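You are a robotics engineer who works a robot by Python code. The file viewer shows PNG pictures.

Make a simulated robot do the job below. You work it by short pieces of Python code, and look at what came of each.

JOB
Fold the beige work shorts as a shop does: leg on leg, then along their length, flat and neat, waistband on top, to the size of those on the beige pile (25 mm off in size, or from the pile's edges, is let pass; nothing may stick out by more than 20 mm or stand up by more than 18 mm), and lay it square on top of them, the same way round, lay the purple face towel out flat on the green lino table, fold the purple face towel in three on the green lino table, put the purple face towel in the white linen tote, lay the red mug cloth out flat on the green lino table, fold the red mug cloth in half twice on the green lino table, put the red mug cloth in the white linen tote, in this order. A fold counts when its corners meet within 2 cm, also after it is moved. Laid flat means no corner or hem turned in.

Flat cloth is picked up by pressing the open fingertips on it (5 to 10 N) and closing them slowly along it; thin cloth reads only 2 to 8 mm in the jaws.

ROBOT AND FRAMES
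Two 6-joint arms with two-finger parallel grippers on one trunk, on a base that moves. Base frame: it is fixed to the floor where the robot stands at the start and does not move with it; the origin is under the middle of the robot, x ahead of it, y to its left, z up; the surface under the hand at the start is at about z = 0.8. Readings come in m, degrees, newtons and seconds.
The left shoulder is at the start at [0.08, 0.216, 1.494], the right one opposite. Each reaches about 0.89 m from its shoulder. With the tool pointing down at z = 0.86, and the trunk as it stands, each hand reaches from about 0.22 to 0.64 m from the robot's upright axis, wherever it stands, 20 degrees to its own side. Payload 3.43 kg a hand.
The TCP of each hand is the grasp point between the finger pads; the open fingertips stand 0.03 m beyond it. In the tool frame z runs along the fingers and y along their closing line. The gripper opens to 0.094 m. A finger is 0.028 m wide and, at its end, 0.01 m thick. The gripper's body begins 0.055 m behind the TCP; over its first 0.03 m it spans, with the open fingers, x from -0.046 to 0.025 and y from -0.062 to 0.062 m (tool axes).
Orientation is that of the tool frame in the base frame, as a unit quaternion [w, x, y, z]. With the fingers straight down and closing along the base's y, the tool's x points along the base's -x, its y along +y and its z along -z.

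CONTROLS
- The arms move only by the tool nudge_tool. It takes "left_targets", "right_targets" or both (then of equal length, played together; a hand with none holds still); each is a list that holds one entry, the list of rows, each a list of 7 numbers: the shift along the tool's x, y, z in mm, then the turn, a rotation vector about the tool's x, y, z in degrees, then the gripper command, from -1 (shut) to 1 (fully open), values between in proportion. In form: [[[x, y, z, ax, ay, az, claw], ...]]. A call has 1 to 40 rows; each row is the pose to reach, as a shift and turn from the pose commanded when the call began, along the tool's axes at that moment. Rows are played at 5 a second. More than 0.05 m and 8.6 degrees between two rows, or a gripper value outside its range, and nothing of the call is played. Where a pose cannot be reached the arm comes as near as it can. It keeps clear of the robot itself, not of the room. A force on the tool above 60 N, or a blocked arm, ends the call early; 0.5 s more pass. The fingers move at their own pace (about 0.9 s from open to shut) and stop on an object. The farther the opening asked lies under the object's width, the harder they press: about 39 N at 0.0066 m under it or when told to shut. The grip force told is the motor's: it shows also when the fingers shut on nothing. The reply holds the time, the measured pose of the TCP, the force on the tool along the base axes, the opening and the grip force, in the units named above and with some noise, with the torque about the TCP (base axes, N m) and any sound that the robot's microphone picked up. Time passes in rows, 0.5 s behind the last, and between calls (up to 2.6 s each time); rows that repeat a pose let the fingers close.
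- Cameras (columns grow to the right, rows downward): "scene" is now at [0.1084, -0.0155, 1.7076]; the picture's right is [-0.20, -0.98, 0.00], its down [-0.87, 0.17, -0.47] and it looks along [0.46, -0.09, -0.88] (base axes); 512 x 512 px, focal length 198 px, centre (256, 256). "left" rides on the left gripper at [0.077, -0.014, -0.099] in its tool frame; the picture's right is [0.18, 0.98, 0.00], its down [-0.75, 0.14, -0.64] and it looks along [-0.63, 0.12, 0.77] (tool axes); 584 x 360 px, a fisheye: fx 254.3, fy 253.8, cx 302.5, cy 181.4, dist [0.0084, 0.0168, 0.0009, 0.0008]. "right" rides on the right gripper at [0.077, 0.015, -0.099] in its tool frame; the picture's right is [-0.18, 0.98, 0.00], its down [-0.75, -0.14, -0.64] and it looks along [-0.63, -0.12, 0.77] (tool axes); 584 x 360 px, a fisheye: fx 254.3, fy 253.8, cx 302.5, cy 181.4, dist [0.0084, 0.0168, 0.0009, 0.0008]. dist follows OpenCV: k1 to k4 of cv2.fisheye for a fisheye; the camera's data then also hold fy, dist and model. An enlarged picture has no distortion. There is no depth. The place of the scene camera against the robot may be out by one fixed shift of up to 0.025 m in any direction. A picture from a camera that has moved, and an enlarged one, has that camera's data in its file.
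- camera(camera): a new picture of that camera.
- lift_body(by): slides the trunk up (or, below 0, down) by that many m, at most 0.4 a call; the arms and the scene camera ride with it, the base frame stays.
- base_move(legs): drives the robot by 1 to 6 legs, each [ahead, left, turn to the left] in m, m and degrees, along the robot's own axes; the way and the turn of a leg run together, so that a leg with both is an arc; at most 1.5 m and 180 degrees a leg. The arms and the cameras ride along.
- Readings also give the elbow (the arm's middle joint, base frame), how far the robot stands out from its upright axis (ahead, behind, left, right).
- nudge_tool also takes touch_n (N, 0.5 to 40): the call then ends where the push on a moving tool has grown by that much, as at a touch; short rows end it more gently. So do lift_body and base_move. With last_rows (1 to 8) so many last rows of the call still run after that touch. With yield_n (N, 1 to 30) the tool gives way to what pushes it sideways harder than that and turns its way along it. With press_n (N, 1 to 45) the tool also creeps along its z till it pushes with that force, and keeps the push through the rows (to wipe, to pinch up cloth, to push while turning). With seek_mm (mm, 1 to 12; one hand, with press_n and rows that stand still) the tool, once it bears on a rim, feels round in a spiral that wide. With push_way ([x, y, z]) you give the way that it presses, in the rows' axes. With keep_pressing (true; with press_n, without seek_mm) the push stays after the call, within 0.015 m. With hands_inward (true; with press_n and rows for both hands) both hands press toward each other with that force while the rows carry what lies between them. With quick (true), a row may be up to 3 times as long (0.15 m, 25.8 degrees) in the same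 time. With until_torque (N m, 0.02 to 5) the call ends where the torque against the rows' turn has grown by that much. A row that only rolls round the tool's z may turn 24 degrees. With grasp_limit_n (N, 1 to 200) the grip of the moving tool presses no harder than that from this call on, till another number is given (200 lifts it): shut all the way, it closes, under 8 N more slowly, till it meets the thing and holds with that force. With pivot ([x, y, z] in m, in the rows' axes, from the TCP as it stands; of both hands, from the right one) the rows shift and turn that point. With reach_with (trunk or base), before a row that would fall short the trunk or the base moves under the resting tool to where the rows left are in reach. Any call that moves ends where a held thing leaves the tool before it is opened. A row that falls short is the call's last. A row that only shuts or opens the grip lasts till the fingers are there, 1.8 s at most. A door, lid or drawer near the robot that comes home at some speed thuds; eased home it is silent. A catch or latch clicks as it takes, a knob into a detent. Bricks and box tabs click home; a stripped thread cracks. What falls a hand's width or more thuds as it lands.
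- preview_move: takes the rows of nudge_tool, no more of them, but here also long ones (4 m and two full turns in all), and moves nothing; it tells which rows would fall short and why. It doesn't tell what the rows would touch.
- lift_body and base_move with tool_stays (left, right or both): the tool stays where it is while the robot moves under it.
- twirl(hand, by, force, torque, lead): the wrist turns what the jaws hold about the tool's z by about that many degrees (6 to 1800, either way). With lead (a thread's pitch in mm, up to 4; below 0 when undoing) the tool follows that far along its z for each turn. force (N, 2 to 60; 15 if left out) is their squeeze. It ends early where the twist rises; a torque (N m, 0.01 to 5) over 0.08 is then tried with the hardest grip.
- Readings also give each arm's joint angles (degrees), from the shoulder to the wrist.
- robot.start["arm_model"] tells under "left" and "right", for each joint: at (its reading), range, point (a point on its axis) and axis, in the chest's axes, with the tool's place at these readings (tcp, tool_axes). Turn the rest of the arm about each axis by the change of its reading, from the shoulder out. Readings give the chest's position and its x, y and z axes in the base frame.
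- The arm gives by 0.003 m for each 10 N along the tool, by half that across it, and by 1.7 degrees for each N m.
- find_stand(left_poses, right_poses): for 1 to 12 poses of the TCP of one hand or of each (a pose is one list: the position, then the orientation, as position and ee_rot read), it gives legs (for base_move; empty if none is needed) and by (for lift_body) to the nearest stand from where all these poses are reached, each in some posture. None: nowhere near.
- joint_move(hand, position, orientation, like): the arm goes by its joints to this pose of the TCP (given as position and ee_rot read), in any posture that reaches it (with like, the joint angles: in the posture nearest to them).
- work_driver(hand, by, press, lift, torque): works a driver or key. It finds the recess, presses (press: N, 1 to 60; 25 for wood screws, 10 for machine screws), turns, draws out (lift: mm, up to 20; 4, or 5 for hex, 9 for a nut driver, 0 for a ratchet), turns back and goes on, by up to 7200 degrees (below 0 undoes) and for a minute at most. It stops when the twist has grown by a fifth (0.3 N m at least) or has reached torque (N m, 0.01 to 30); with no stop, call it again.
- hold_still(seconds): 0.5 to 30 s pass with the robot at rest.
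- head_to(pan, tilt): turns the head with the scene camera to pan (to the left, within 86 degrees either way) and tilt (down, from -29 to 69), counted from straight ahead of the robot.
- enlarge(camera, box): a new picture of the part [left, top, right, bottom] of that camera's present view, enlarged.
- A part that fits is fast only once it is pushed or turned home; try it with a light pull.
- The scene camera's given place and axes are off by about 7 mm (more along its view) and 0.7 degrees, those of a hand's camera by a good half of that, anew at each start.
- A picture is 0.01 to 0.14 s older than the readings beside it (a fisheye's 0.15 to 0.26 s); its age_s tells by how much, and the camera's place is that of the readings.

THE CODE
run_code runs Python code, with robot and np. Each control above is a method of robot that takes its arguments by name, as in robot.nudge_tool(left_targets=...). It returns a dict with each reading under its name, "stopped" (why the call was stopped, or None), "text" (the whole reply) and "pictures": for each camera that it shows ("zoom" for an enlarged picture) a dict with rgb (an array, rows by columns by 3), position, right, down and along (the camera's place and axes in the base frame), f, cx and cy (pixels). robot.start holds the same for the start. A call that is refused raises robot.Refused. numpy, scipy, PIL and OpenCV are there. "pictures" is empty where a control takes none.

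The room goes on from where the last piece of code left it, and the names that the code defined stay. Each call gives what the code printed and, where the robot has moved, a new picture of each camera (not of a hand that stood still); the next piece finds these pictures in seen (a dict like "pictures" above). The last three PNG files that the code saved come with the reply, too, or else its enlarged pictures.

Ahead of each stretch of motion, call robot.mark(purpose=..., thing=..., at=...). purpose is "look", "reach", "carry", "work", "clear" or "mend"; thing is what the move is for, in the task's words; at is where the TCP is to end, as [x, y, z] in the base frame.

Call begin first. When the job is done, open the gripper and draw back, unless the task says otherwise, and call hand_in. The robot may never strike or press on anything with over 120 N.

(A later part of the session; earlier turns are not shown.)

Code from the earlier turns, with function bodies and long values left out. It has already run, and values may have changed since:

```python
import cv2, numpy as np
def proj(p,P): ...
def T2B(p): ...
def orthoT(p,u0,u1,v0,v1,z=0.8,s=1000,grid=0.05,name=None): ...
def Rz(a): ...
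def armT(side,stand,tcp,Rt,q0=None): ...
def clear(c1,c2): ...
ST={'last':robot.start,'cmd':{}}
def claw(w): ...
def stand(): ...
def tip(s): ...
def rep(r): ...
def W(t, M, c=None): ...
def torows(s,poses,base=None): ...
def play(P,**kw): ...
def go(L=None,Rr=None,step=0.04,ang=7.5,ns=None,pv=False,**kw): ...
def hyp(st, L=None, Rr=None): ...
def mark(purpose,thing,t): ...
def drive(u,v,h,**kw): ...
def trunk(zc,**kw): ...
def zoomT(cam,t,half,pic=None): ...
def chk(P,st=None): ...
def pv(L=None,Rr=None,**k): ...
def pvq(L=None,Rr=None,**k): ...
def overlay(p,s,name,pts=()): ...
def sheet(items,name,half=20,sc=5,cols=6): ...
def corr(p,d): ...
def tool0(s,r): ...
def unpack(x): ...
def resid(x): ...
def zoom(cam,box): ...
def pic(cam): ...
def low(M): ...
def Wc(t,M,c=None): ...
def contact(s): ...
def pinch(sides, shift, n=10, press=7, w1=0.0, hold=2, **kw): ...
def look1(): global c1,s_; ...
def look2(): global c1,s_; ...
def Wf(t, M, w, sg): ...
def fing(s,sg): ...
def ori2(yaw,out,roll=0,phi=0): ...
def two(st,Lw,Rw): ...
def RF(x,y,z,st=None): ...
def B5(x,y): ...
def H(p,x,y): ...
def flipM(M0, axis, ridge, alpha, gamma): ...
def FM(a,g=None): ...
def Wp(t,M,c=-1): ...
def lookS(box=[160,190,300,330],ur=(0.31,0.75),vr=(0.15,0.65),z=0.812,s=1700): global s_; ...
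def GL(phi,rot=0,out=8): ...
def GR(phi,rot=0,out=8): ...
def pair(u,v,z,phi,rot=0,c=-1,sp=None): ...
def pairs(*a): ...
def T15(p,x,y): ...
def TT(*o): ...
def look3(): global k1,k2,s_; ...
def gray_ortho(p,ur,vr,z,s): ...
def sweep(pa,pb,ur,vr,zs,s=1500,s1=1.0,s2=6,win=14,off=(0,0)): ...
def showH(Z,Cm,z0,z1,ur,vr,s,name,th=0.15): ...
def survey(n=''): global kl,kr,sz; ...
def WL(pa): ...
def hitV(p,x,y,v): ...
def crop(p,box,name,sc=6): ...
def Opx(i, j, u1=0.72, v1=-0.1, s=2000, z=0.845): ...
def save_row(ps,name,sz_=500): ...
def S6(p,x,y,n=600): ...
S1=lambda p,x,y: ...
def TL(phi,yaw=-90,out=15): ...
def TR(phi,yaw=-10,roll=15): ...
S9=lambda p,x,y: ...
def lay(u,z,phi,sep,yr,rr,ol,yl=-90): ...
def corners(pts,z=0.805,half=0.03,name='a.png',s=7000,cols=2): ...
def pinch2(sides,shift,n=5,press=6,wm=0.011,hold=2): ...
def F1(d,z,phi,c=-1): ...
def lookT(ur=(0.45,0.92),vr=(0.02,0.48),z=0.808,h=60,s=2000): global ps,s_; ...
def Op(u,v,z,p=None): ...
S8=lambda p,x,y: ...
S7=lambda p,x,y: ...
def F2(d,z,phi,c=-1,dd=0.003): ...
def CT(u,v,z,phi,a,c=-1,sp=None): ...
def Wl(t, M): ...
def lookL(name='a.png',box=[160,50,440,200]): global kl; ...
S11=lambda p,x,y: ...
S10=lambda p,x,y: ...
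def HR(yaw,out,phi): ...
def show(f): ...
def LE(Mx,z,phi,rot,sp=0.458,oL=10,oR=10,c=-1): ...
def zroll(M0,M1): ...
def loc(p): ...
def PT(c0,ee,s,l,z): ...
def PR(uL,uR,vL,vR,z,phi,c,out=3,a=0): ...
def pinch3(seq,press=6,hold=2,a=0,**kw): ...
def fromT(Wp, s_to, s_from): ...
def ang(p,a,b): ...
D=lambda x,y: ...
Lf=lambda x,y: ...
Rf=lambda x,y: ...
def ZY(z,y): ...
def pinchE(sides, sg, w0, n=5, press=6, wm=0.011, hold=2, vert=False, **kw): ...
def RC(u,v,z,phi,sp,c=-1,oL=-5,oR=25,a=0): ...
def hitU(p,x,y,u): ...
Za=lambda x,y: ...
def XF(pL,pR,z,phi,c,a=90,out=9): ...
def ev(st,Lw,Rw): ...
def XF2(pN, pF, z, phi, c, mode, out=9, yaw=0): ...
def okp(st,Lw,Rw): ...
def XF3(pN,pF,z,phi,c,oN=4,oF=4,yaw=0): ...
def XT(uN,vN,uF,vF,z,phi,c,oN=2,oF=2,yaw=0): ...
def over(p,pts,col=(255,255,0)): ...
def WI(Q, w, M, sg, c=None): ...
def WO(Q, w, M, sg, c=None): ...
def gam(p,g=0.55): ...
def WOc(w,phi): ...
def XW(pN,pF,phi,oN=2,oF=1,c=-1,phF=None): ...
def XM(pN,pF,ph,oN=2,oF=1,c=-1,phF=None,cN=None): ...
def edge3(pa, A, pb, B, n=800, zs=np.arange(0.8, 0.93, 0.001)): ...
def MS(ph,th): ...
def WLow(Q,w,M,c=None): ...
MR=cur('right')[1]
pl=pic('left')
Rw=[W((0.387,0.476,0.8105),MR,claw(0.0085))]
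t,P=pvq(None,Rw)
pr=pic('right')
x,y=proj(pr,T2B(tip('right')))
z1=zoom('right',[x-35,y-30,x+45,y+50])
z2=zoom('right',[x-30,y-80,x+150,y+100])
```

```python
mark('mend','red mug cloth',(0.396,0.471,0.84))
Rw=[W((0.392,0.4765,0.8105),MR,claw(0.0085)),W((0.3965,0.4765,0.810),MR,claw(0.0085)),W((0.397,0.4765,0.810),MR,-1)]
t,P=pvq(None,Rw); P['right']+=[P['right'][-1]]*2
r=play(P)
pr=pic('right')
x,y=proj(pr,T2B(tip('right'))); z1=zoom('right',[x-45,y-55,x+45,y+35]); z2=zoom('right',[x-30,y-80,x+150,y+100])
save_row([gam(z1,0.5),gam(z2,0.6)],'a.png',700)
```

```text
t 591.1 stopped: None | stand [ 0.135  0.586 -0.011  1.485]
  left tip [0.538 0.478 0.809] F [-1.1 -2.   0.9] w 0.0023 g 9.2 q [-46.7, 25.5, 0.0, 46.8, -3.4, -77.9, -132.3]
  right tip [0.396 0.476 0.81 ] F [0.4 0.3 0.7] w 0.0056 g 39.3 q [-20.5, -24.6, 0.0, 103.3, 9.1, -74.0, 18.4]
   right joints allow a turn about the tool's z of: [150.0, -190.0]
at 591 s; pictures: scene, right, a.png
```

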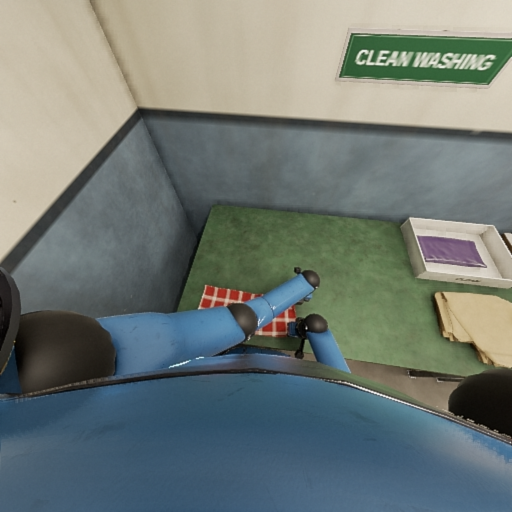

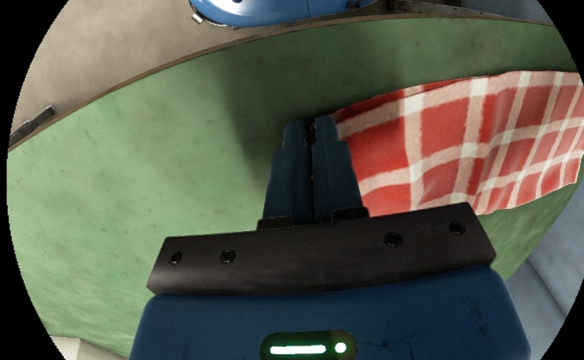

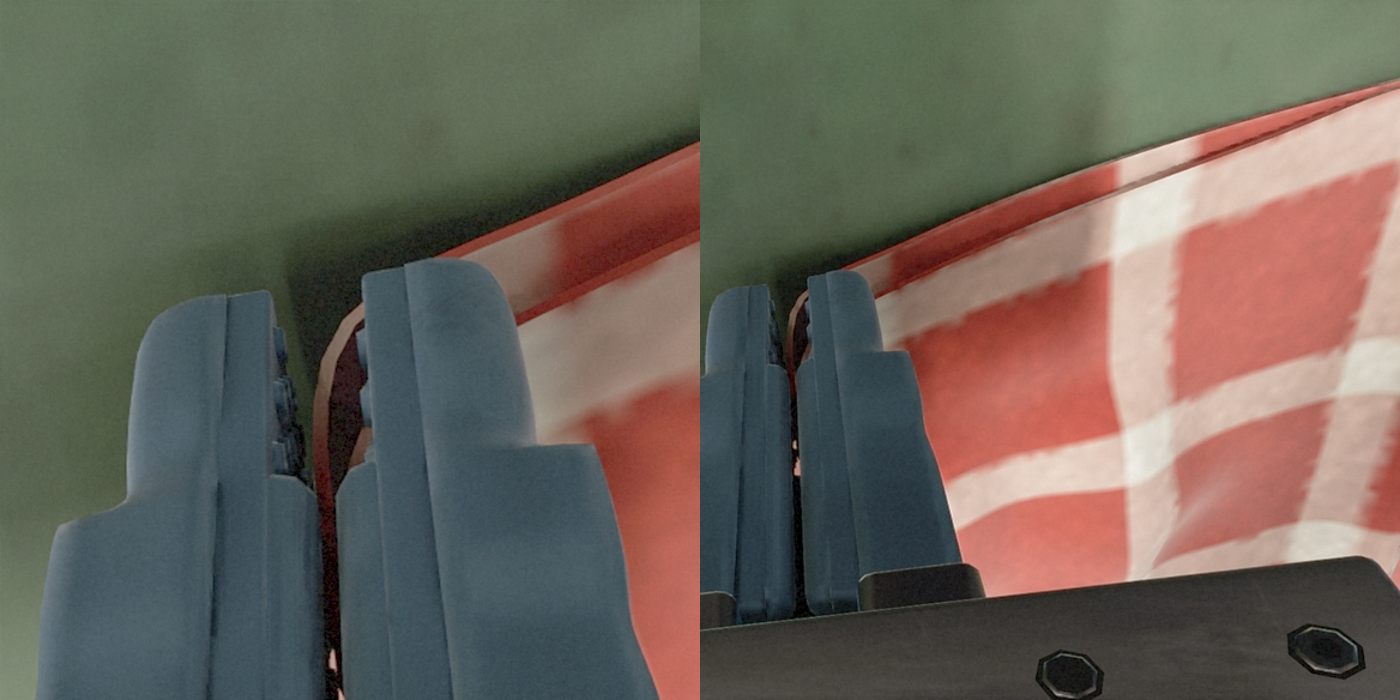

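```python
r=rep(robot.hold_still(seconds=0.5))
pr=pic('right')
x,y=proj(pr,T2B(tip('right'))); z1=zoom('right',[x-35,y-30,x+45,y+50]); z2=zoom('right',[x-30,y-80,x+150,y+100])
save_row([gam(z1,0.45),gam(z2,0.7)],'a.png',800)
orthoT(z2,0.36,0.46,0.46,0.62,0.803,s=6000,grid=0.01,name='b.png')
```

```text
t 591.6 stopped: None | stand [ 0.135  0.586 -0.011  1.485]
  left tip [0.538 0.478 0.809] F [-1.2 -1.9  0.9] w 0.0023 g 8.5 q [-46.7, 25.5, 0.0, 46.8, -3.4, -77.9, -132.3]
  right tip [0.396 0.476 0.81 ] F [0.4 0.3 0.7] w 0.0056 g 39.2 q [-20.5, -24.6, 0.0, 103.3, 9.1, -74.0, 18.4]
at 592 s; pictures: scene, a.png, b.png
```

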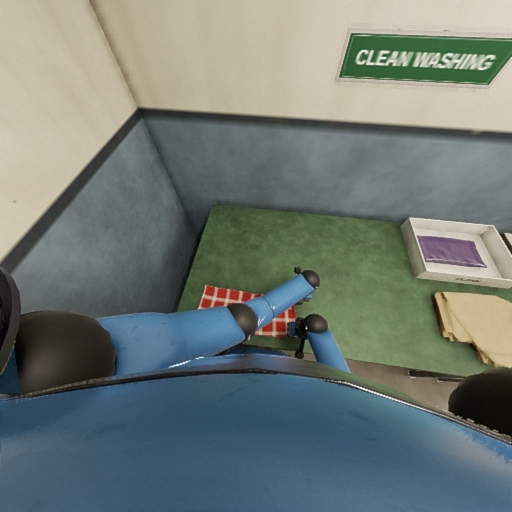

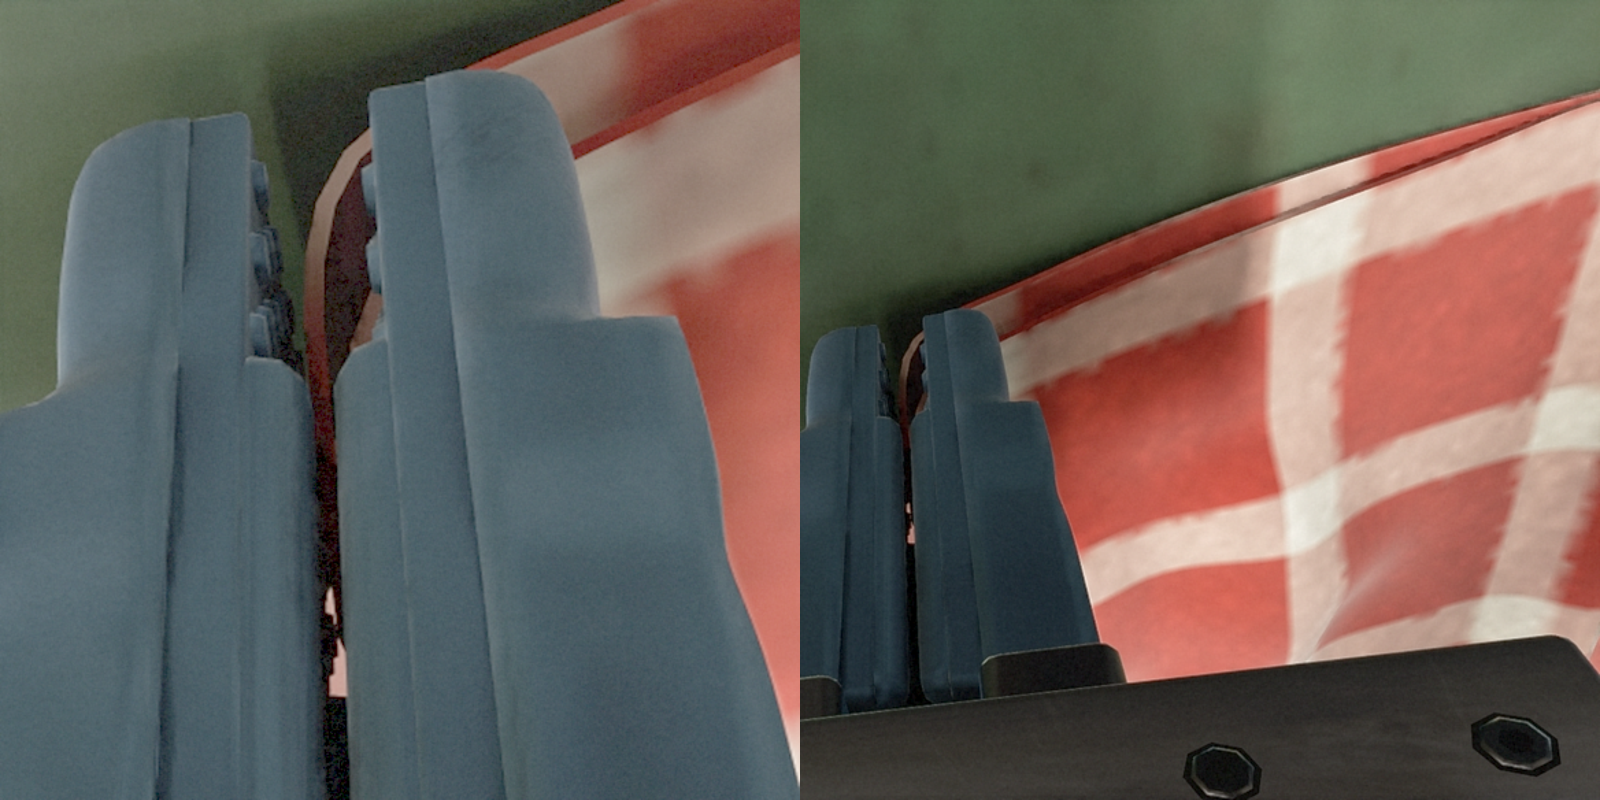

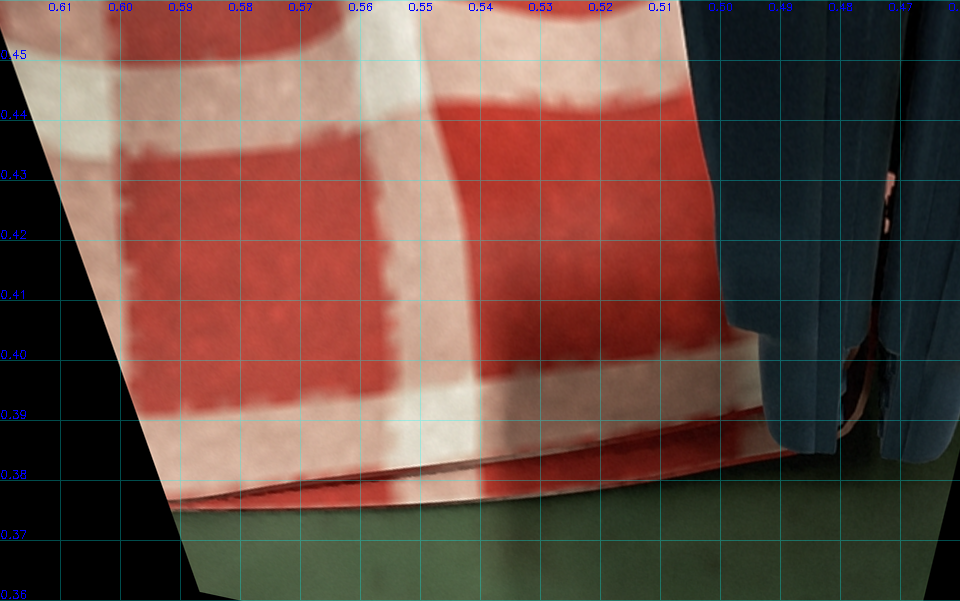

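```python
uN,uF=0.391,0.539
path=[(0.455,0.835,-6,2),(0.42,0.875,-2,3),(0.38,0.92,3,5),(0.34,0.96,8,6),(0.30,0.99,12,7)]
Lw=[];Rw=[]
for v,z,ph,oN in path:
    a,b=XM((uN,v,z),(uF,v,z),ph,oN=oN,oF=1.5); Lw.append(a); Rw.append(b)
t,P=pvq(Lw,Rw,step=0.028); print(t,len(P['left'])); chk(P)
```

```text
every row is in reach 11
0 [ -48.   26.   48.   -3.  -80. -132.] 0.0 [-20. -26. 107.   7. -76.  18.] 0.0 clear 0.032 elb 1.18 1.14
1 [ -48.   27.   49.   -3.  -82. -131.] 0.0 [-20. -27. 110.   5. -79.  19.] 0.0 clear 0.030 elb 1.18 1.15
2 [ -49.   27.   53.   -1.  -84. -131.] 0.0 [-17. -28. 114.   3. -82.  17.] 0.0 clear 0.031 elb 1.18 1.15
3 [ -50.   27.   56.   -0.  -86. -130.] 0.0 [-14. -30. 119.   1. -86.  14.] 0.0 clear 0.032 elb 1.18 1.15
4 [ -50.   28.   58.    1.  -88. -130.] 0.0 [-12. -31. 122.  -0. -88.  12.] 0.0 clear 0.034 elb 1.18 1.15
5 [ -51.   28.   60.    2.  -89. -129.] 0.0 [-10. -32. 125.  -2. -89.  10.] 0.0 clear 0.036 elb 1.18 1.16
6 [ -51.   29.   62.    3.  -90. -129.] 0.0 [ -8. -32. 128.  -4. -91.   7.] 0.0 clear 0.039 elb 1.19 1.16
7 [ -52.   30.   63.    5.  -90. -128.] 0.0 [ -4. -33. 132.  -6. -94.   3.] 0.0 clear 0.041 elb 1.19 1.16
8 [ -52.   32.   64.    6.  -90. -127.] 0.0 [ -1. -33. 135.  -8. -96.  -1.] 0.0 clear 0.044 elb 1.20 1.16
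9 [ -53.   34.   63.    7.  -90. -127.] 0.0 [  4. -33. 138. -10. -97.  -6.] 0.0 clear 0.047 elb 1.20 1.16
10 [ -54.   36.   62.    8.  -89. -126.] 0.0 [  9. -33. 140. -11. -98. -12.] 0.0 clear 0.050 elb 1.21 1.16
at 592 s; pictures: scene
```

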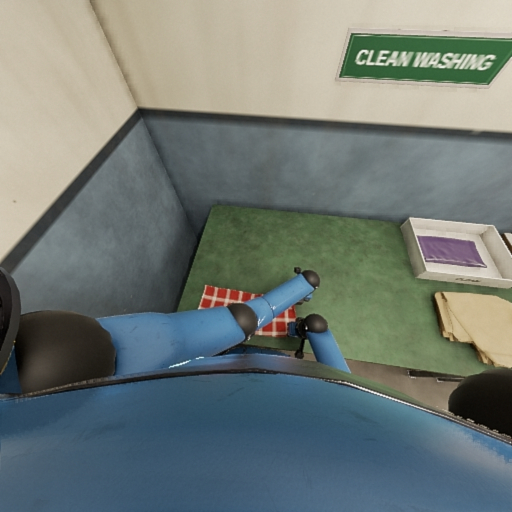

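```python
mark('work','red mug cloth',(uN,0.305,1.02))
P1={s:P[s][:5] for s in P}; P2={s:P[s][5:] for s in P}
r=play(P1)
pl=pic('left'); pr=pic('right')
x,y=proj(pr,T2B(tip('right'))); z1=zoom('right',[x-45,y-55,x+45,y+35])
x,y=proj(pl,T2B(tip('left'))); z2=zoom('left',[x-45,y-55,x+45,y+35])
save_row([gam(z1,0.5),gam(z2,0.6)],'a.png',700)
```

```text
t 593.2 stopped: None | stand [ 0.135  0.587 -0.011  1.485]
  left tip [0.538 0.408 0.887] F [-1.  -0.1 -1.8] w 0.0023 g 9.1 q [-50.4, 27.9, 0.0, 57.9, 0.4, -87.2, -129.6]
  right tip [0.391 0.407 0.891] F [1.7 1.3 0.8] w 0.0056 g 39.0 q [-12.2, -30.5, 0.0, 122.1, -0.5, -88.3, 12.1]
   left joints allow a turn about the tool's z of: [40.0, -300.0] / right joints allow a turn about the tool's z of: [160.0, -180.0]
at 593 s; pictures: scene, right, left, a.png
```

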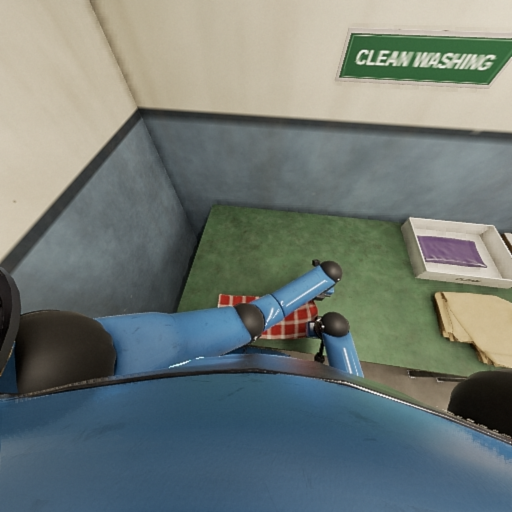

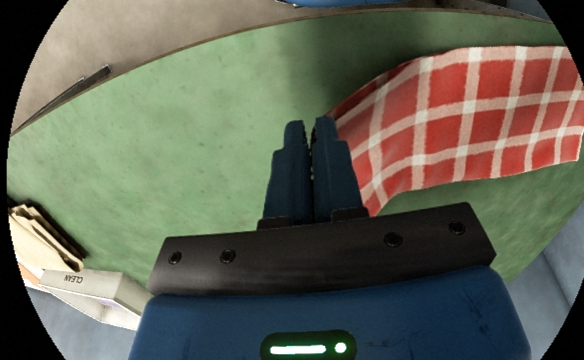

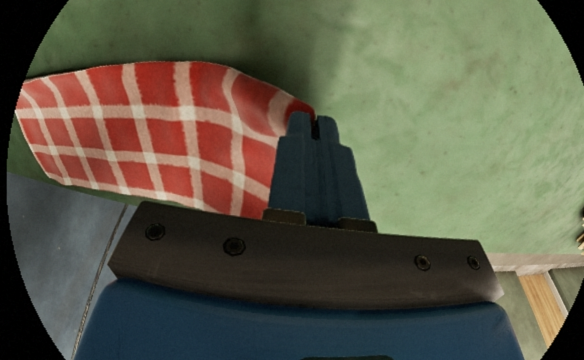

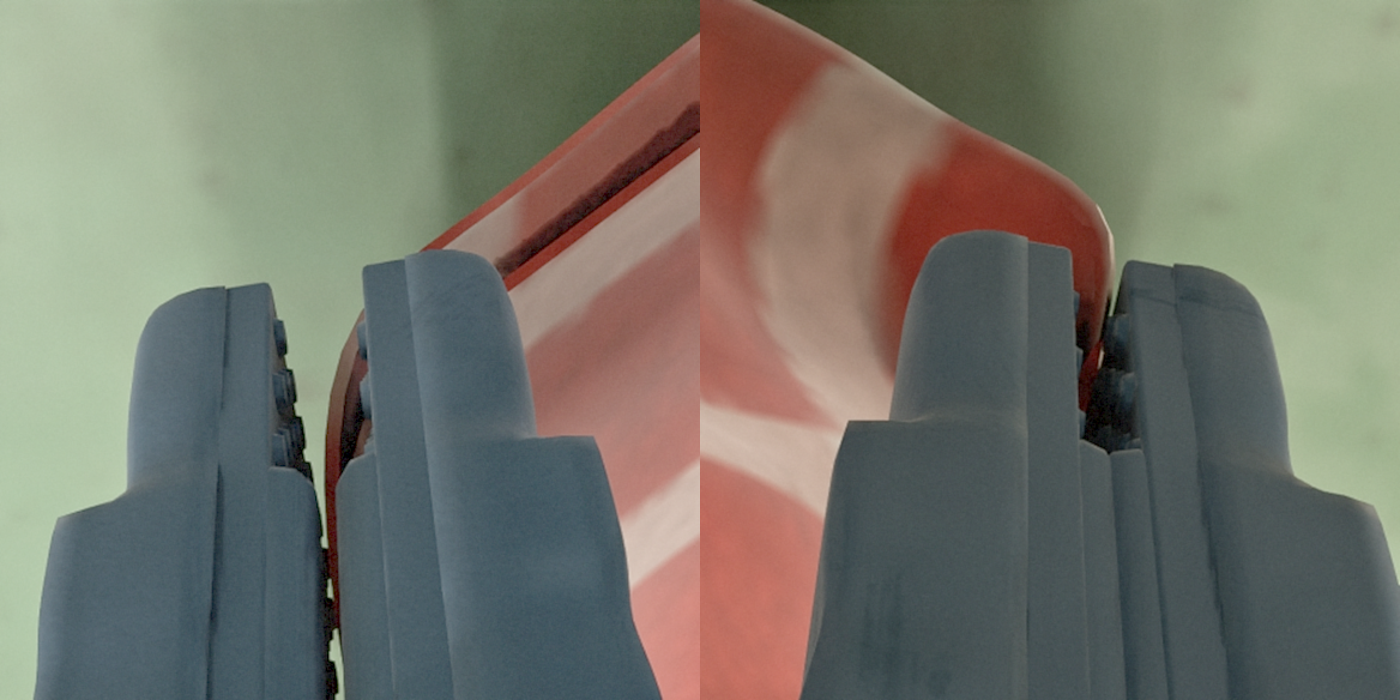

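```python
r=play(P2)
pl=pic('left'); pr=pic('right'); ps=pic('scene')
lookT((0.32,0.66),(0.24,0.70),0.803,55,2200)
x,y=proj(pr,T2B([0.47,0.52,0.803])); z1=zoom('right',[x-90,y-90,x+90,y+90])
x,y=proj(pl,T2B([0.47,0.52,0.803])); z2=zoom('left',[x-90,y-90,x+90,y+90])
orthoT(z1,0.34,0.62,0.36,0.66,0.804,s=3000,grid=0.02,name='b.png')
orthoT(z2,0.34,0.62,0.36,0.66,0.804,s=3000,grid=0.02,name='c.png')
```

```text
t 595.0 stopped: None | stand [ 0.135  0.586 -0.011  1.485]
  left tip [0.539 0.3   0.986] F [ 0.9 -0.5 -2.4] w 0.0023 g 9.1 q [-53.9, 35.8, 0.0, 61.4, 8.2, -88.5, -125.8]
  right tip [0.391 0.3   0.991] F [2.2 1.1 0.2] w 0.0056 g 38.8 q [8.5, -32.5, 0.0, 140.0, -10.9, -98.7, -11.5]
   left joints allow a turn about the tool's z of: [40.0, -290.0] / right joints allow a turn about the tool's z of: [180.0, -160.0]
Traceback (most recent call last):
  File "code350", line 5, in <module>
    x,y=proj(pr,T2B([0.47,0.52,0.803])); z1=zoom('right',[x-90,y-90,x+90,y+90])
                                            ~~~~^^^^^^^^^^^^^^^^^^^^^^^^^^^^^^^
  File "code20", line 4, in zoom
    p=robot.enlarge(camera=cam,box=[int(b) for b in box])['pictures']['zoom']; q=corr(p,CAL[cam]); q['raw']=p; return q
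      ~~~~~~~~~~~~~^^^^^^^^^^^^^^^^^^^^^^^^^^^^^^^^^^^^^^
Refused: 588 is not a number from 0 to 584
at 595 s; pictures: scene, right, left, a.png
```

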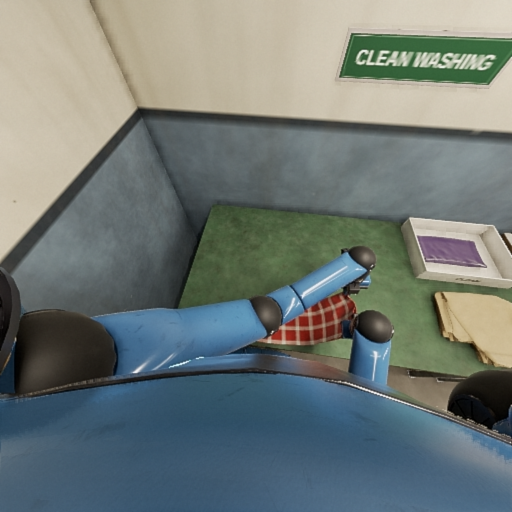

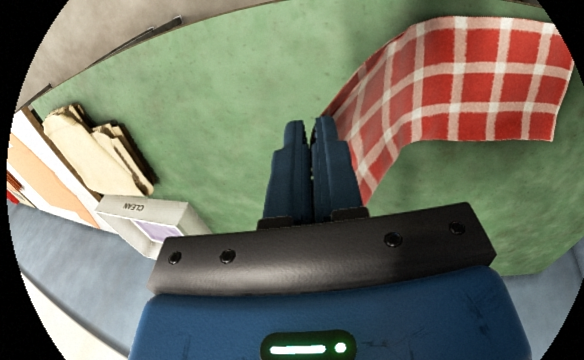

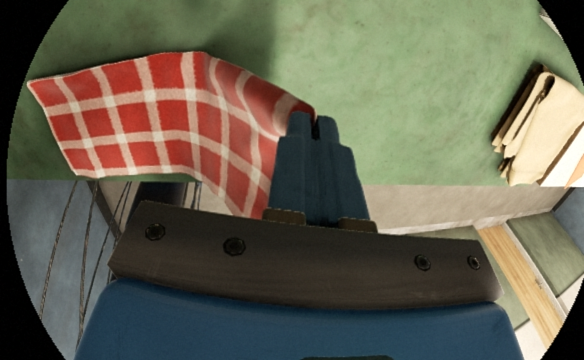

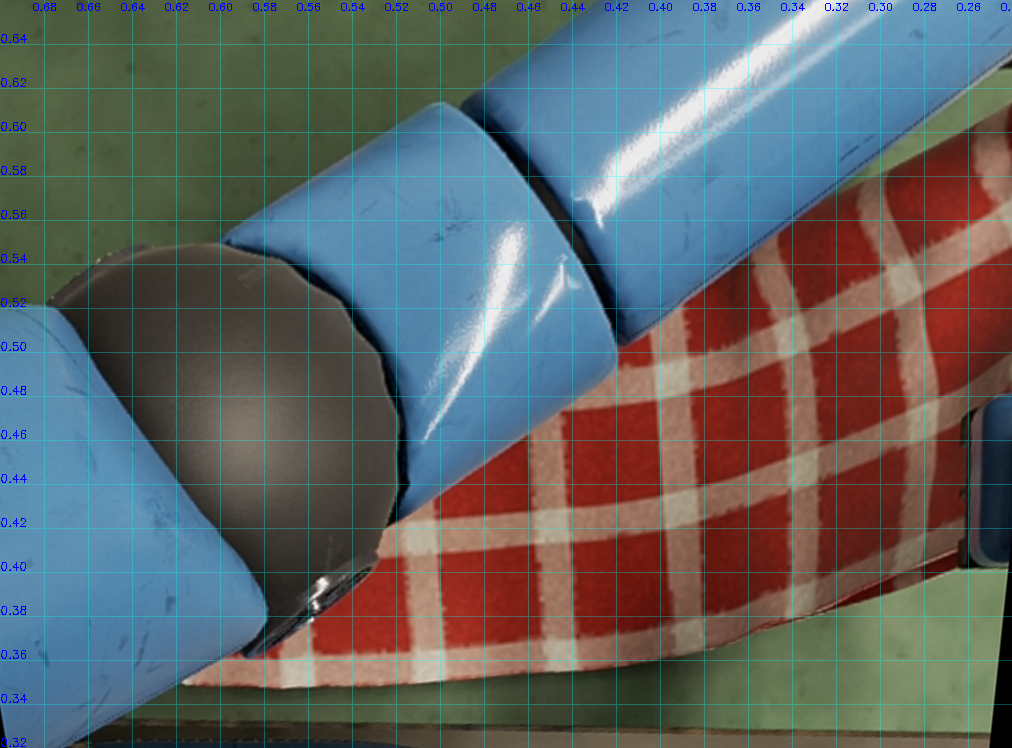

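```python
z1=zoom('right',[404,0,584,180]); z2=zoom('left',[15,20,215,220])
orthoT(z1,0.32,0.60,0.36,0.66,0.804,s=3000,grid=0.02,name='b.png')
orthoT(z2,0.32,0.60,0.36,0.66,0.804,s=3000,grid=0.02,name='c.png')
```

```text
at 595 s; pictures: b.png, c.png
```

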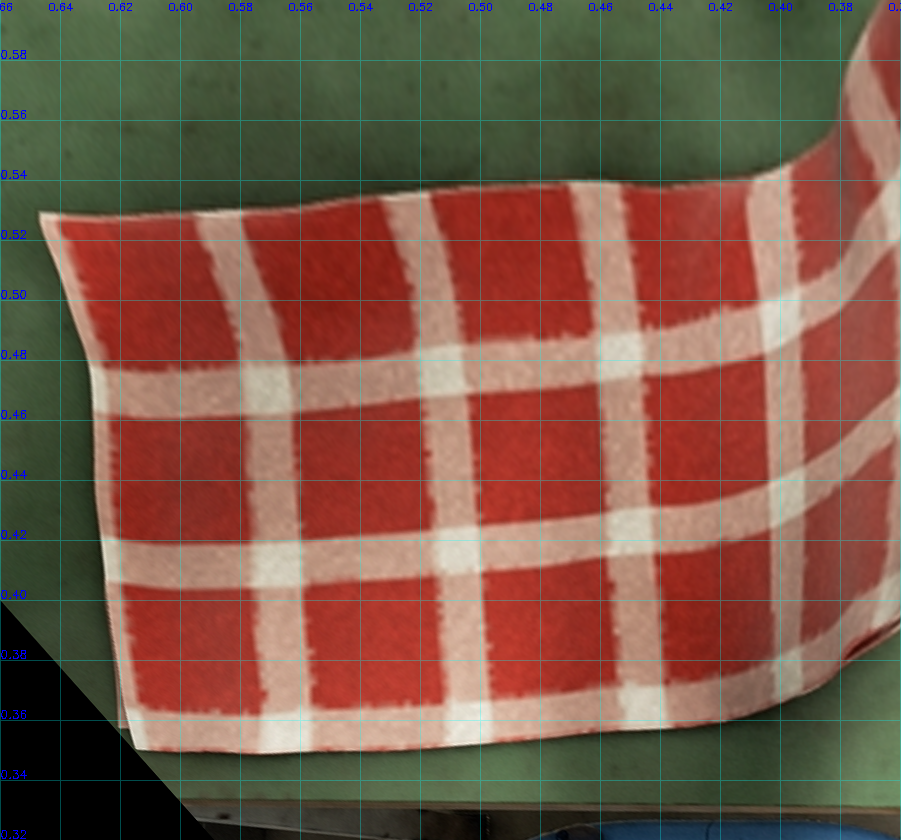

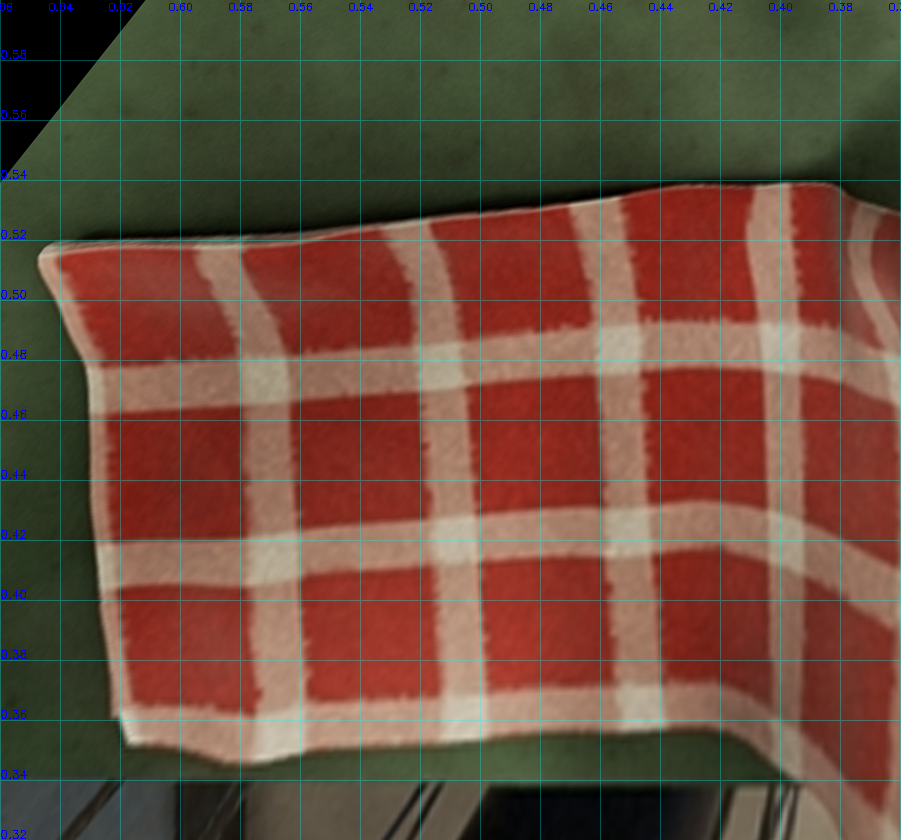

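```python
sk=3.2; dS=Rz(sk)@np.array([0,1.,0]); nS=Rz(sk)@np.array([1.,0,0])
FN=np.array([0.3745,0.393,0]); SEP=0.147
def FP(s,z,ph,oN,oF=1.5,c=-1,dzF=0.003,du=0.,dsF=0.,phF=None):
    pN=FN+s*dS+du*nS+[0,0,z]; pF=pN+SEP*nS+dsF*dS+[0,0,dzF]
    return W(pF,GL(ph if phF is None else phF,-90+sk,oF),c),W(pN,GR(ph,-90+sk,oN),c)
fp=[(-0.06,0.985,12,8,0.008),(-0.03,0.987,11,9,0.003),(0.0,0.988,10,10,0),(0.03,0.984,10,10,0),(0.057,0.967,10,10,0),(0.082,0.949,10,9,0),(0.10,0.925,11,8,0),(0.14,0.885,13,6,0),(0.17,0.85,15,4,0),(0.1935,0.82,18,3,0)]
Lw=[];Rw=[]
for s,z,ph,oN,du in fp:
    a,b=FP(s,z,ph,oN,du=du); Lw.append(a); Rw.append(b)
t,P=pvq(Lw,Rw,step=0.04); print(t,len(P['left'])); chk(P)
```

```text
right hand would fall short: row 13 (row 13: the arm would meet the robot's body; short by 0.041 m and 3.0 degrees; no clear posture reaches the last pose from here; it d 13
0 [ -53.   32.   68.    8.  -91. -125.] 0.0 [  3. -34. 140. -11. -97.  -7.] 0.0 clear 0.053 elb 1.20 1.17
1 [ -52.   28.   75.    8.  -94. -124.] 0.0 [ -4. -36. 140. -12. -96.  -2.] 0.0 clear 0.056 elb 1.18 1.17
2 [ -51.   24.   82.    8.  -98. -125.] 0.0 [-15. -37. 141. -13. -97.   9.] 0.0 clear 0.056 elb 1.17 1.17
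3 [ -49.   21.   88.    7. -101. -126.] 0.0 [-27. -36. 141. -13. -99.  20.] 0.0 clear 0.055 elb 1.16 1.17
4 [ -47.   17.   92.    8. -102. -128.] 0.0 [ -38.  -34.  139.  -14. -102.   30.] 0.0 clear 0.051 elb 1.15 1.16
5 [ -45.   13.   95.    8. -101. -130.] 0.0 [ -46.  -31.  135.  -14. -103.   38.] 0.0 clear 0.046 elb 1.14 1.16
6 [ -42.   10.   96.    8.  -99. -133.] 0.0 [ -51.  -27.  130.  -14. -103.   44.] 0.0 clear 0.038 elb 1.13 1.15
7 [ -40.    7.   95.    9.  -95. -136.] 0.0 [ -54.  -24.  123.  -13. -102.   48.] 0.0 clear 0.031 elb 1.13 1.14
8 [ -37.    4.   95.   10.  -92. -139.] 0.0 [ -57.  -21.  118.  -13. -102.   51.] 0.0 clear 0.022 elb 1.13 1.13
9 [ -35.    2.   94.   11.  -89. -142.] 0.0 [ -60.  -17.  111.  -12. -101.   54.] 0.0 clear 0.013 elb 1.12 1.13
10 [ -32.   -0.   92.   12.  -85. -145.] 0.0 [ -61.  -14.  105.  -12. -100.   56.] 0.0 clear 0.005 elb 1.12 1.12
11 [ -30.   -1.   91.   14.  -82. -148.] 0.0 [-63. -11.  99. -11. -99.  58.] 0.0 clear -0.002 elb 1.12 1.12
12 [ -24.   -3.   86.   17.  -77. -156.] 0.0 [-65.  -5.  87. -11. -97.  62.] 0.0 clear -0.011 elb 1.12 1.12
at 595 s; pictures: scene
```

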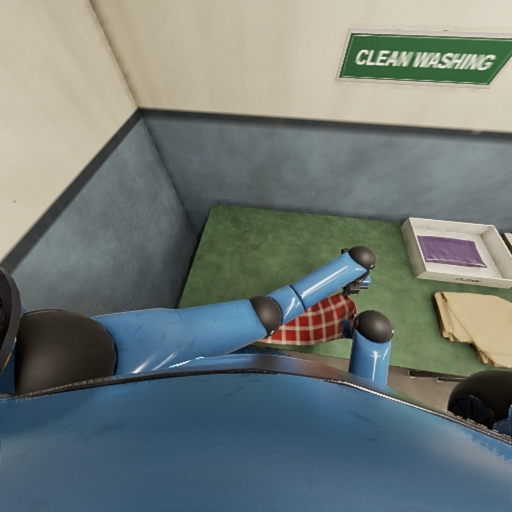

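```python
st=stand(); q0={s:ST['last'][s+'_joint angles'] for s in ('left','right')}
res=[]
for s,z in ((0.1935,0.815),(0.225,0.81)):
  print('s',s)
  for phN in (-10,0,8,15):
    for phF in (0,8,15,22):
      for oN in (3,10):
        a,b=FP(s,z,phN,oN,phF=phF)
        A=armT('left',st,a[0],a[1],[-24,-3,0,86,17,-77,-156]); B=armT('right',st,b[0],b[1],[-65,-5,0,87,-11,-97,62])
        print(phN,phF,oN,'clear %.3f'%clear(A[2],B[2]),A[0].round(),B[0].round(),round(A[1],1),round(B[1],1))
```

```text
s 0.1935
-10 0 3 clear 0.040 [ -34.    3.    0.   81.    1.  -85. -142.] [-51. -19.   0. 101.   5. -72.  47.] 0.0 0.0
-10 0 10 clear 0.057 [ -34.    3.    0.   81.    1.  -85. -142.] [-57. -22.   0. 102.  -3. -66.  56.] 0.0 0.0
-10 8 3 clear 0.057 [ -30.   -0.    0.   84.    8.  -81. -148.] [-51. -19.   0. 101.   5. -72.  47.] 0.0 0.0
-10 8 10 clear 0.067 [ -30.   -0.    0.   84.    8.  -81. -148.] [-57. -22.   0. 102.  -3. -66.  56.] 0.0 0.0
-10 15 3 clear 0.059 [ -26.   -2.    0.   85.   14.  -77. -153.] [-51. -19.   0. 101.   5. -72.  47.] 0.0 0.0
-10 15 10 clear 0.069 [ -26.   -2.    0.   85.   14.  -77. -153.] [-57. -22.   0. 102.  -3. -66.  56.] 0.0 0.0
-10 22 3 clear 0.062 [ -22.   -4.    0.   85.   21.  -74. -160.] [-51. -19.   0. 101.   5. -72.  47.] 0.0 0.0
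-10 22 10 clear 0.072 [ -22.   -4.    0.   85.   21.  -74. -160.] [-57. -22.   0. 102.  -3. -66.  56.] 0.0 0.0
0 0 3 clear 0.008 [ -34.    3.    0.   81.    1.  -85. -142.] [-58. -15.   0.  98.  -2. -81.  55.] 0.0 0.0
0 0 10 clear 0.028 [ -34.    3.    0.   81.    1.  -85. -142.] [-63. -17.   0.  99.  -9. -77.  61.] 0.0 0.0
0 8 3 clear 0.024 [ -30.   -0.    0.   84.    8.  -81. -148.] [-58. -15.   0.  98.  -2. -81.  55.] 0.0 0.0
0 8 10 clear 0.042 [ -30.   -0.    0.   84.    8.  -81. -148.] [-63. -17.   0.  99.  -9. -77.  61.] 0.0 0.0
0 15 3 clear 0.038 [ -26.   -2.    0.   85.   14.  -77. -153.] [-58. -15.   0.  98.  -2. -81.  55.] 0.0 0.0
0 15 10 clear 0.054 [ -26.   -2.    0.   85.   14.  -77. -153.] [-63. -17.   0.  99.  -9. -77.  61.] 0.0 0.0
0 22 3 clear 0.053 [ -22.   -4.    0.   85.   21.  -74. -160.] [-58. -15.   0.  98.  -2. -81.  55.] 0.0 0.0
0 22 10 clear 0.067 [ -22.   -4.    0.   85.   21.  -74. -160.] [-63. -17.   0.  99.  -9. -77.  61.] 0.0 0.0
8 0 3 clear -0.012 [ -34.    3.    0.   81.    1.  -85. -142.] [-61. -10.   0.  94.  -7. -88.  58.] 0.0 0.0
8 0 10 clear 0.007 [ -34.    3.    0.   81.    1.  -85. -142.] [-67. -13.   0.  95. -13. -85.  64.] 0.0 0.0
8 8 3 clear 0.000 [ -30.   -0.    0.   84.    8.  -81. -148.] [-61. -10.   0.  94.  -7. -88.  58.] 0.0 0.0
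8 8 10 clear 0.017 [ -30.   -0.    0.   84.    8.  -81. -148.] [-67. -13.   0.  95. -13. -85.  64.] 0.0 0.0
8 15 3 clear 0.012 [ -26.   -2.    0.   85.   14.  -77. -153.] [-61. -10.   0.  94.  -7. -88.  58.] 0.0 0.0
8 15 10 clear 0.028 [ -26.   -2.    0.   85.   14.  -77. -153.] [-67. -13.   0.  95. -13. -85.  64.] 0.0 0.0
8 22 3 clear 0.024 [ -22.   -4.    0.   85.   21.  -74. -160.] [-61. -10.   0.  94.  -7. -88.  58.] 0.0 0.0
8 22 10 clear 0.039 [ -22.   -4.    0.   85.   21.  -74. -160.] [-67. -13.   0.  95. -13. -85.  64.] 0.0 0.0
15 0 3 clear -0.026 [ -34.    3.    0.   81.    1.  -85. -142.] [-64.  -6.   0.  89. -10. -94.  61.] 0.0 0.0
15 0 10 clear -0.005 [ -34.    3.    0.   81.    1.  -85. -142.] [-69.  -8.   0.  90. -15. -91.  65.] 0.0 0.0
15 8 3 clear -0.017 [ -30.   -0.    0.   84.    8.  -81. -148.] [-64.  -6.   0.  89. -10. -94.  61.] 0.0 0.0
15 8 10 clear 0.001 [ -30.   -0.    0.   84.    8.  -81. -148.] [-69.  -8.   0.  90. -15. -91.  65.] 0.0 0.0
15 15 3 clear -0.006 [ -26.   -2.    0.   85.   14.  -77. -153.] [-64.  -6.   0.  89. -10. -94.  61.] 0.0 0.0
15 15 10 clear 0.009 [ -26.   -2.    0.   85.   14.  -77. -153.] [-69.  -8.   0.  90. -15. -91.  65.] 0.0 0.0
15 22 3 clear 0.003 [ -22.   -4.    0.   85.   21.  -74. -160.] [-64.  -6.   0.  89. -10. -94.  61.] 0.0 0.0
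15 22 10 clear 0.017 [ -22.   -4.    0.   85.   21.  -74. -160.] [-69.  -8.   0.  90. -15. -91.  65.] 0.0 0.0
s 0.225
-10 0 3 clear 0.032 [ -30.   -0.    0.   83.    1.  -84. -147.] [-56. -15.   0.  97.   4. -71.  52.] 0.0 0.0
-10 0 10 clear 0.050 [ -30.   -0.    0.   83.    1.  -84. -147.] [-62. -18.   0.  98.  -4. -66.  61.] 0.0 0.0
-10 8 3 clear 0.050 [ -26.   -3.    0.   86.    8.  -80. -152.] [-56. -15.   0.  97.   4. -71.  52.] 0.0 0.0
-10 8 10 clear 0.064 [ -26.   -3.    0.   86.    8.  -80. -152.] [-62. -18.   0.  98.  -4. -66.  61.] 0.0 0.0
-10 15 3 clear 0.059 [ -21.   -4.    0.   86.   15.  -77. -158.] [-56. -15.   0.  97.   4. -71.  52.] 0.0 0.0
-10 15 10 clear 0.069 [ -21.   -4.    0.   86.   15.  -77. -158.] [-62. -18.   0.  98.  -4. -66.  61.] 0.0 0.0
-10 22 3 clear 0.062 [ -17.   -6.    0.   86.   22.  -75. -165.] [-56. -15.   0.  97.   4. -71.  52.] 0.0 0.0
-10 22 10 clear 0.072 [ -17.   -6.    0.   86.   22.  -75. -165.] [-62. -18.   0.  98.  -4. -66.  61.] 0.0 0.0
0 0 3 clear 0.001 [ -30.   -0.    0.   83.    1.  -84. -147.] [-61. -10.   0.  93.  -3. -81.  58.] 0.0 0.0
0 0 10 clear 0.018 [ -30.   -0.    0.   83.    1.  -84. -147.] [-66. -12.   0.  94.  -9. -77.  65.] 0.0 0.0
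0 8 3 clear 0.015 [ -26.   -3.    0.   86.    8.  -80. -152.] [-61. -10.   0.  93.  -3. -81.  58.] 0.0 0.0
0 8 10 clear 0.031 [ -26.   -3.    0.   86.    8.  -80. -152.] [-66. -12.   0.  94.  -9. -77.  65.] 0.0 0.0
0 15 3 clear 0.029 [ -21.   -4.    0.   86.   15.  -77. -158.] [-61. -10.   0.  93.  -3. -81.  58.] 0.0 0.0
0 15 10 clear 0.043 [ -21.   -4.    0.   86.   15.  -77. -158.] [-66. -12.   0.  94.  -9. -77.  65.] 0.0 0.0
0 22 3 clear 0.043 [ -17.   -6.    0.   86.   22.  -75. -165.] [-61. -10.   0.  93.  -3. -81.  58.] 0.0 0.0
0 22 10 clear 0.054 [ -17.   -6.    0.   86.   22.  -75. -165.] [-66. -12.   0.  94.  -9. -77.  65.] 0.0 0.0
8 0 3 clear -0.021 [ -30.   -0.    0.   83.    1.  -84. -147.] [-64.  -6.   0.  88.  -6. -88.  62.] 0.0 0.0
8 0 10 clear -0.002 [ -30.   -0.    0.   83.    1.  -84. -147.] [-69.  -8.   0.  90. -12. -85.  67.] 0.0 0.0
8 8 3 clear -0.008 [ -26.   -3.    0.   86.    8.  -80. -152.] [-64.  -6.   0.  88.  -6. -88.  62.] 0.0 0.0
8 8 10 clear 0.007 [ -26.   -3.    0.   86.    8.  -80. -152.] [-69.  -8.   0.  90. -12. -85.  67.] 0.0 0.0
8 15 3 clear 0.003 [ -21.   -4.    0.   86.   15.  -77. -158.] [-64.  -6.   0.  88.  -6. -88.  62.] 0.0 0.0
8 15 10 clear 0.016 [ -21.   -4.    0.   86.   15.  -77. -158.] [-69.  -8.   0.  90. -12. -85.  67.] 0.0 0.0
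8 22 3 clear 0.014 [ -17.   -6.    0.   86.   22.  -75. -165.] [-64.  -6.   0.  88.  -6. -88.  62.] 0.0 0.0
8 22 10 clear 0.026 [ -17.   -6.    0.   86.   22.  -75. -165.] [-69.  -8.   0.  90. -12. -85.  67.] 0.0 0.0
15 0 3 clear -0.032 [ -30.   -0.    0.   83.    1.  -84. -147.] [-67.  -2.   0.  83.  -9. -93.  64.] 0.0 0.0
15 0 10 clear -0.014 [ -30.   -0.    0.   83.    1.  -84. -147.] [-71.  -4.   0.  84. -15. -91.  68.] 0.0 0.0
15 8 3 clear -0.025 [ -26.   -3.    0.   86.    8.  -80. -152.] [-67.  -2.   0.  83.  -9. -93.  64.] 0.0 0.0
15 8 10 clear -0.008 [ -26.   -3.    0.   86.    8.  -80. -152.] [-71.  -4.   0.  84. -15. -91.  68.] 0.0 0.0
15 15 3 clear -0.017 [ -21.   -4.    0.   86.   15.  -77. -158.] [-67.  -2.   0.  83.  -9. -93.  64.] 0.0 0.0
15 15 10 clear -0.002 [ -21.   -4.    0.   86.   15.  -77. -158.] [-71.  -4.   0.  84. -15. -91.  68.] 0.0 0.0
15 22 3 clear -0.007 [ -17.   -6.    0.   86.   22.  -75. -165.] [-67.  -2.   0.  83.  -9. -93.  64.] 0.0 0.0
15 22 10 clear 0.005 [ -17.   -6.    0.   86.   22.  -75. -165.] [-71.  -4.   0.  84. -15. -91.  68.] 0.0 0.0
at 595 s; pictures: none, as the robot has not moved
```

```python
fp=[(-0.06,0.986,12,12,8,0.009),(-0.03,0.987,11,11,9,0.004),(0.0,0.987,10,10,10,0.001),(0.03,0.983,9,11,10,0),(0.057,0.967,8,12,10,0),(0.082,0.947,6,13,9,0),(0.103,0.922,4,14,8,0),(0.122,0.903,3,15,8,0),(0.14,0.883,2,15,8,0),(0.166,0.85,1,16,7,0),(0.187,0.82,0,16,7,0)]
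Lw=[];Rw=[]
for s,z,ph,phF,oN,du in fp:
    a,b=FP(s,z,ph,oN,du=du,phF=phF,dsF=0.002); Lw.append(a); Rw.append(b)
t,P=pvq(Lw,Rw,step=0.046); print(t,len(P['left'])); chk(P)
if t.startswith('every'):
    mark('work','red mug cloth',Rw[-1][0])
    r=play({s:P[s][:6] for s in P})
    pl=pic('left'); pr=pic('right')
    def hz(cam,p,pt,h):
        x,y=proj(p,T2B(pt)); x=min(max(x,h),584-h); y=min(max(y,h),360-h)
        return zoom(cam,[x-h,y-h,x+h,y+h])
    z1=hz('right',pr,(0.37,0.42,0.81),60); z2=hz('left',pl,(0.535,0.43,0.81),60)
    save_row([gam(z1,0.6),gam(z2,0.6)],'a.png',700)
```

```text
every row is in reach 11
0 [ -52.   28.   75.    8.  -94. -124.] 0.0 [ -4. -35. 140. -12. -97.  -2.] 0.0 clear 0.056 elb 1.18 1.17
1 [ -51.   24.   82.    8.  -98. -125.] 0.0 [-15. -36. 141. -13. -98.   9.] 0.0 clear 0.057 elb 1.17 1.17
2 [ -49.   20.   88.    7. -101. -126.] 0.0 [-27. -36. 141. -13. -99.  20.] 0.0 clear 0.056 elb 1.16 1.17
3 [ -46.   16.   93.    8. -102. -128.] 0.0 [ -37.  -34.  139.  -13. -101.   30.] 0.0 clear 0.056 elb 1.15 1.16
4 [ -44.   12.   96.    9. -100. -131.] 0.0 [ -44.  -32.  135.  -13. -101.   37.] 0.0 clear 0.056 elb 1.14 1.16
5 [ -41.    8.   97.   10.  -97. -134.] 0.0 [-47. -30. 131. -11. -99.  42.] 0.0 clear 0.056 elb 1.13 1.15
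6 [ -38.    5.   96.   11.  -93. -137.] 0.0 [-49. -28. 126.  -9. -95.  45.] 0.0 clear 0.057 elb 1.13 1.15
7 [ -36.    2.   96.   13.  -90. -141.] 0.0 [-52. -26. 121.  -8. -92.  48.] 0.0 clear 0.058 elb 1.12 1.14
8 [ -33.    1.   94.   13.  -87. -143.] 0.0 [-55. -24. 116.  -7. -89.  51.] 0.0 clear 0.057 elb 1.12 1.14
9 [ -29.   -2.   90.   14.  -82. -149.] 0.0 [-57. -20. 108.  -6. -85.  55.] 0.0 clear 0.053 elb 1.12 1.13
10 [ -26.   -2.   86.   15.  -77. -153.] 0.0 [-60. -17. 100.  -6. -79.  57.] 0.0 clear 0.051 elb 1.12 1.13
t 596.9 stopped: None | stand [ 0.135  0.587 -0.019  1.485]
  left tip [0.516 0.486 0.951] F [-1.8 -2.1  0.3] w 0.0023 g 9.0 q [-41.1, 7.8, 0.0, 97.6, 10.0, -97.1, -133.5]
  right tip [0.37  0.475 0.947] F [1.2 0.6 0.4] w 0.0056 g 38.2 q [-47.2, -29.3, 0.0, 130.8, -10.7, -99.3, 41.7]
   left joints allow a turn about the tool's z of: [30.0, -300.0] / right joints allow a turn about the tool's z of: [130.0, -210.0]
at 597 s; pictures: scene, right, left, a.png
```

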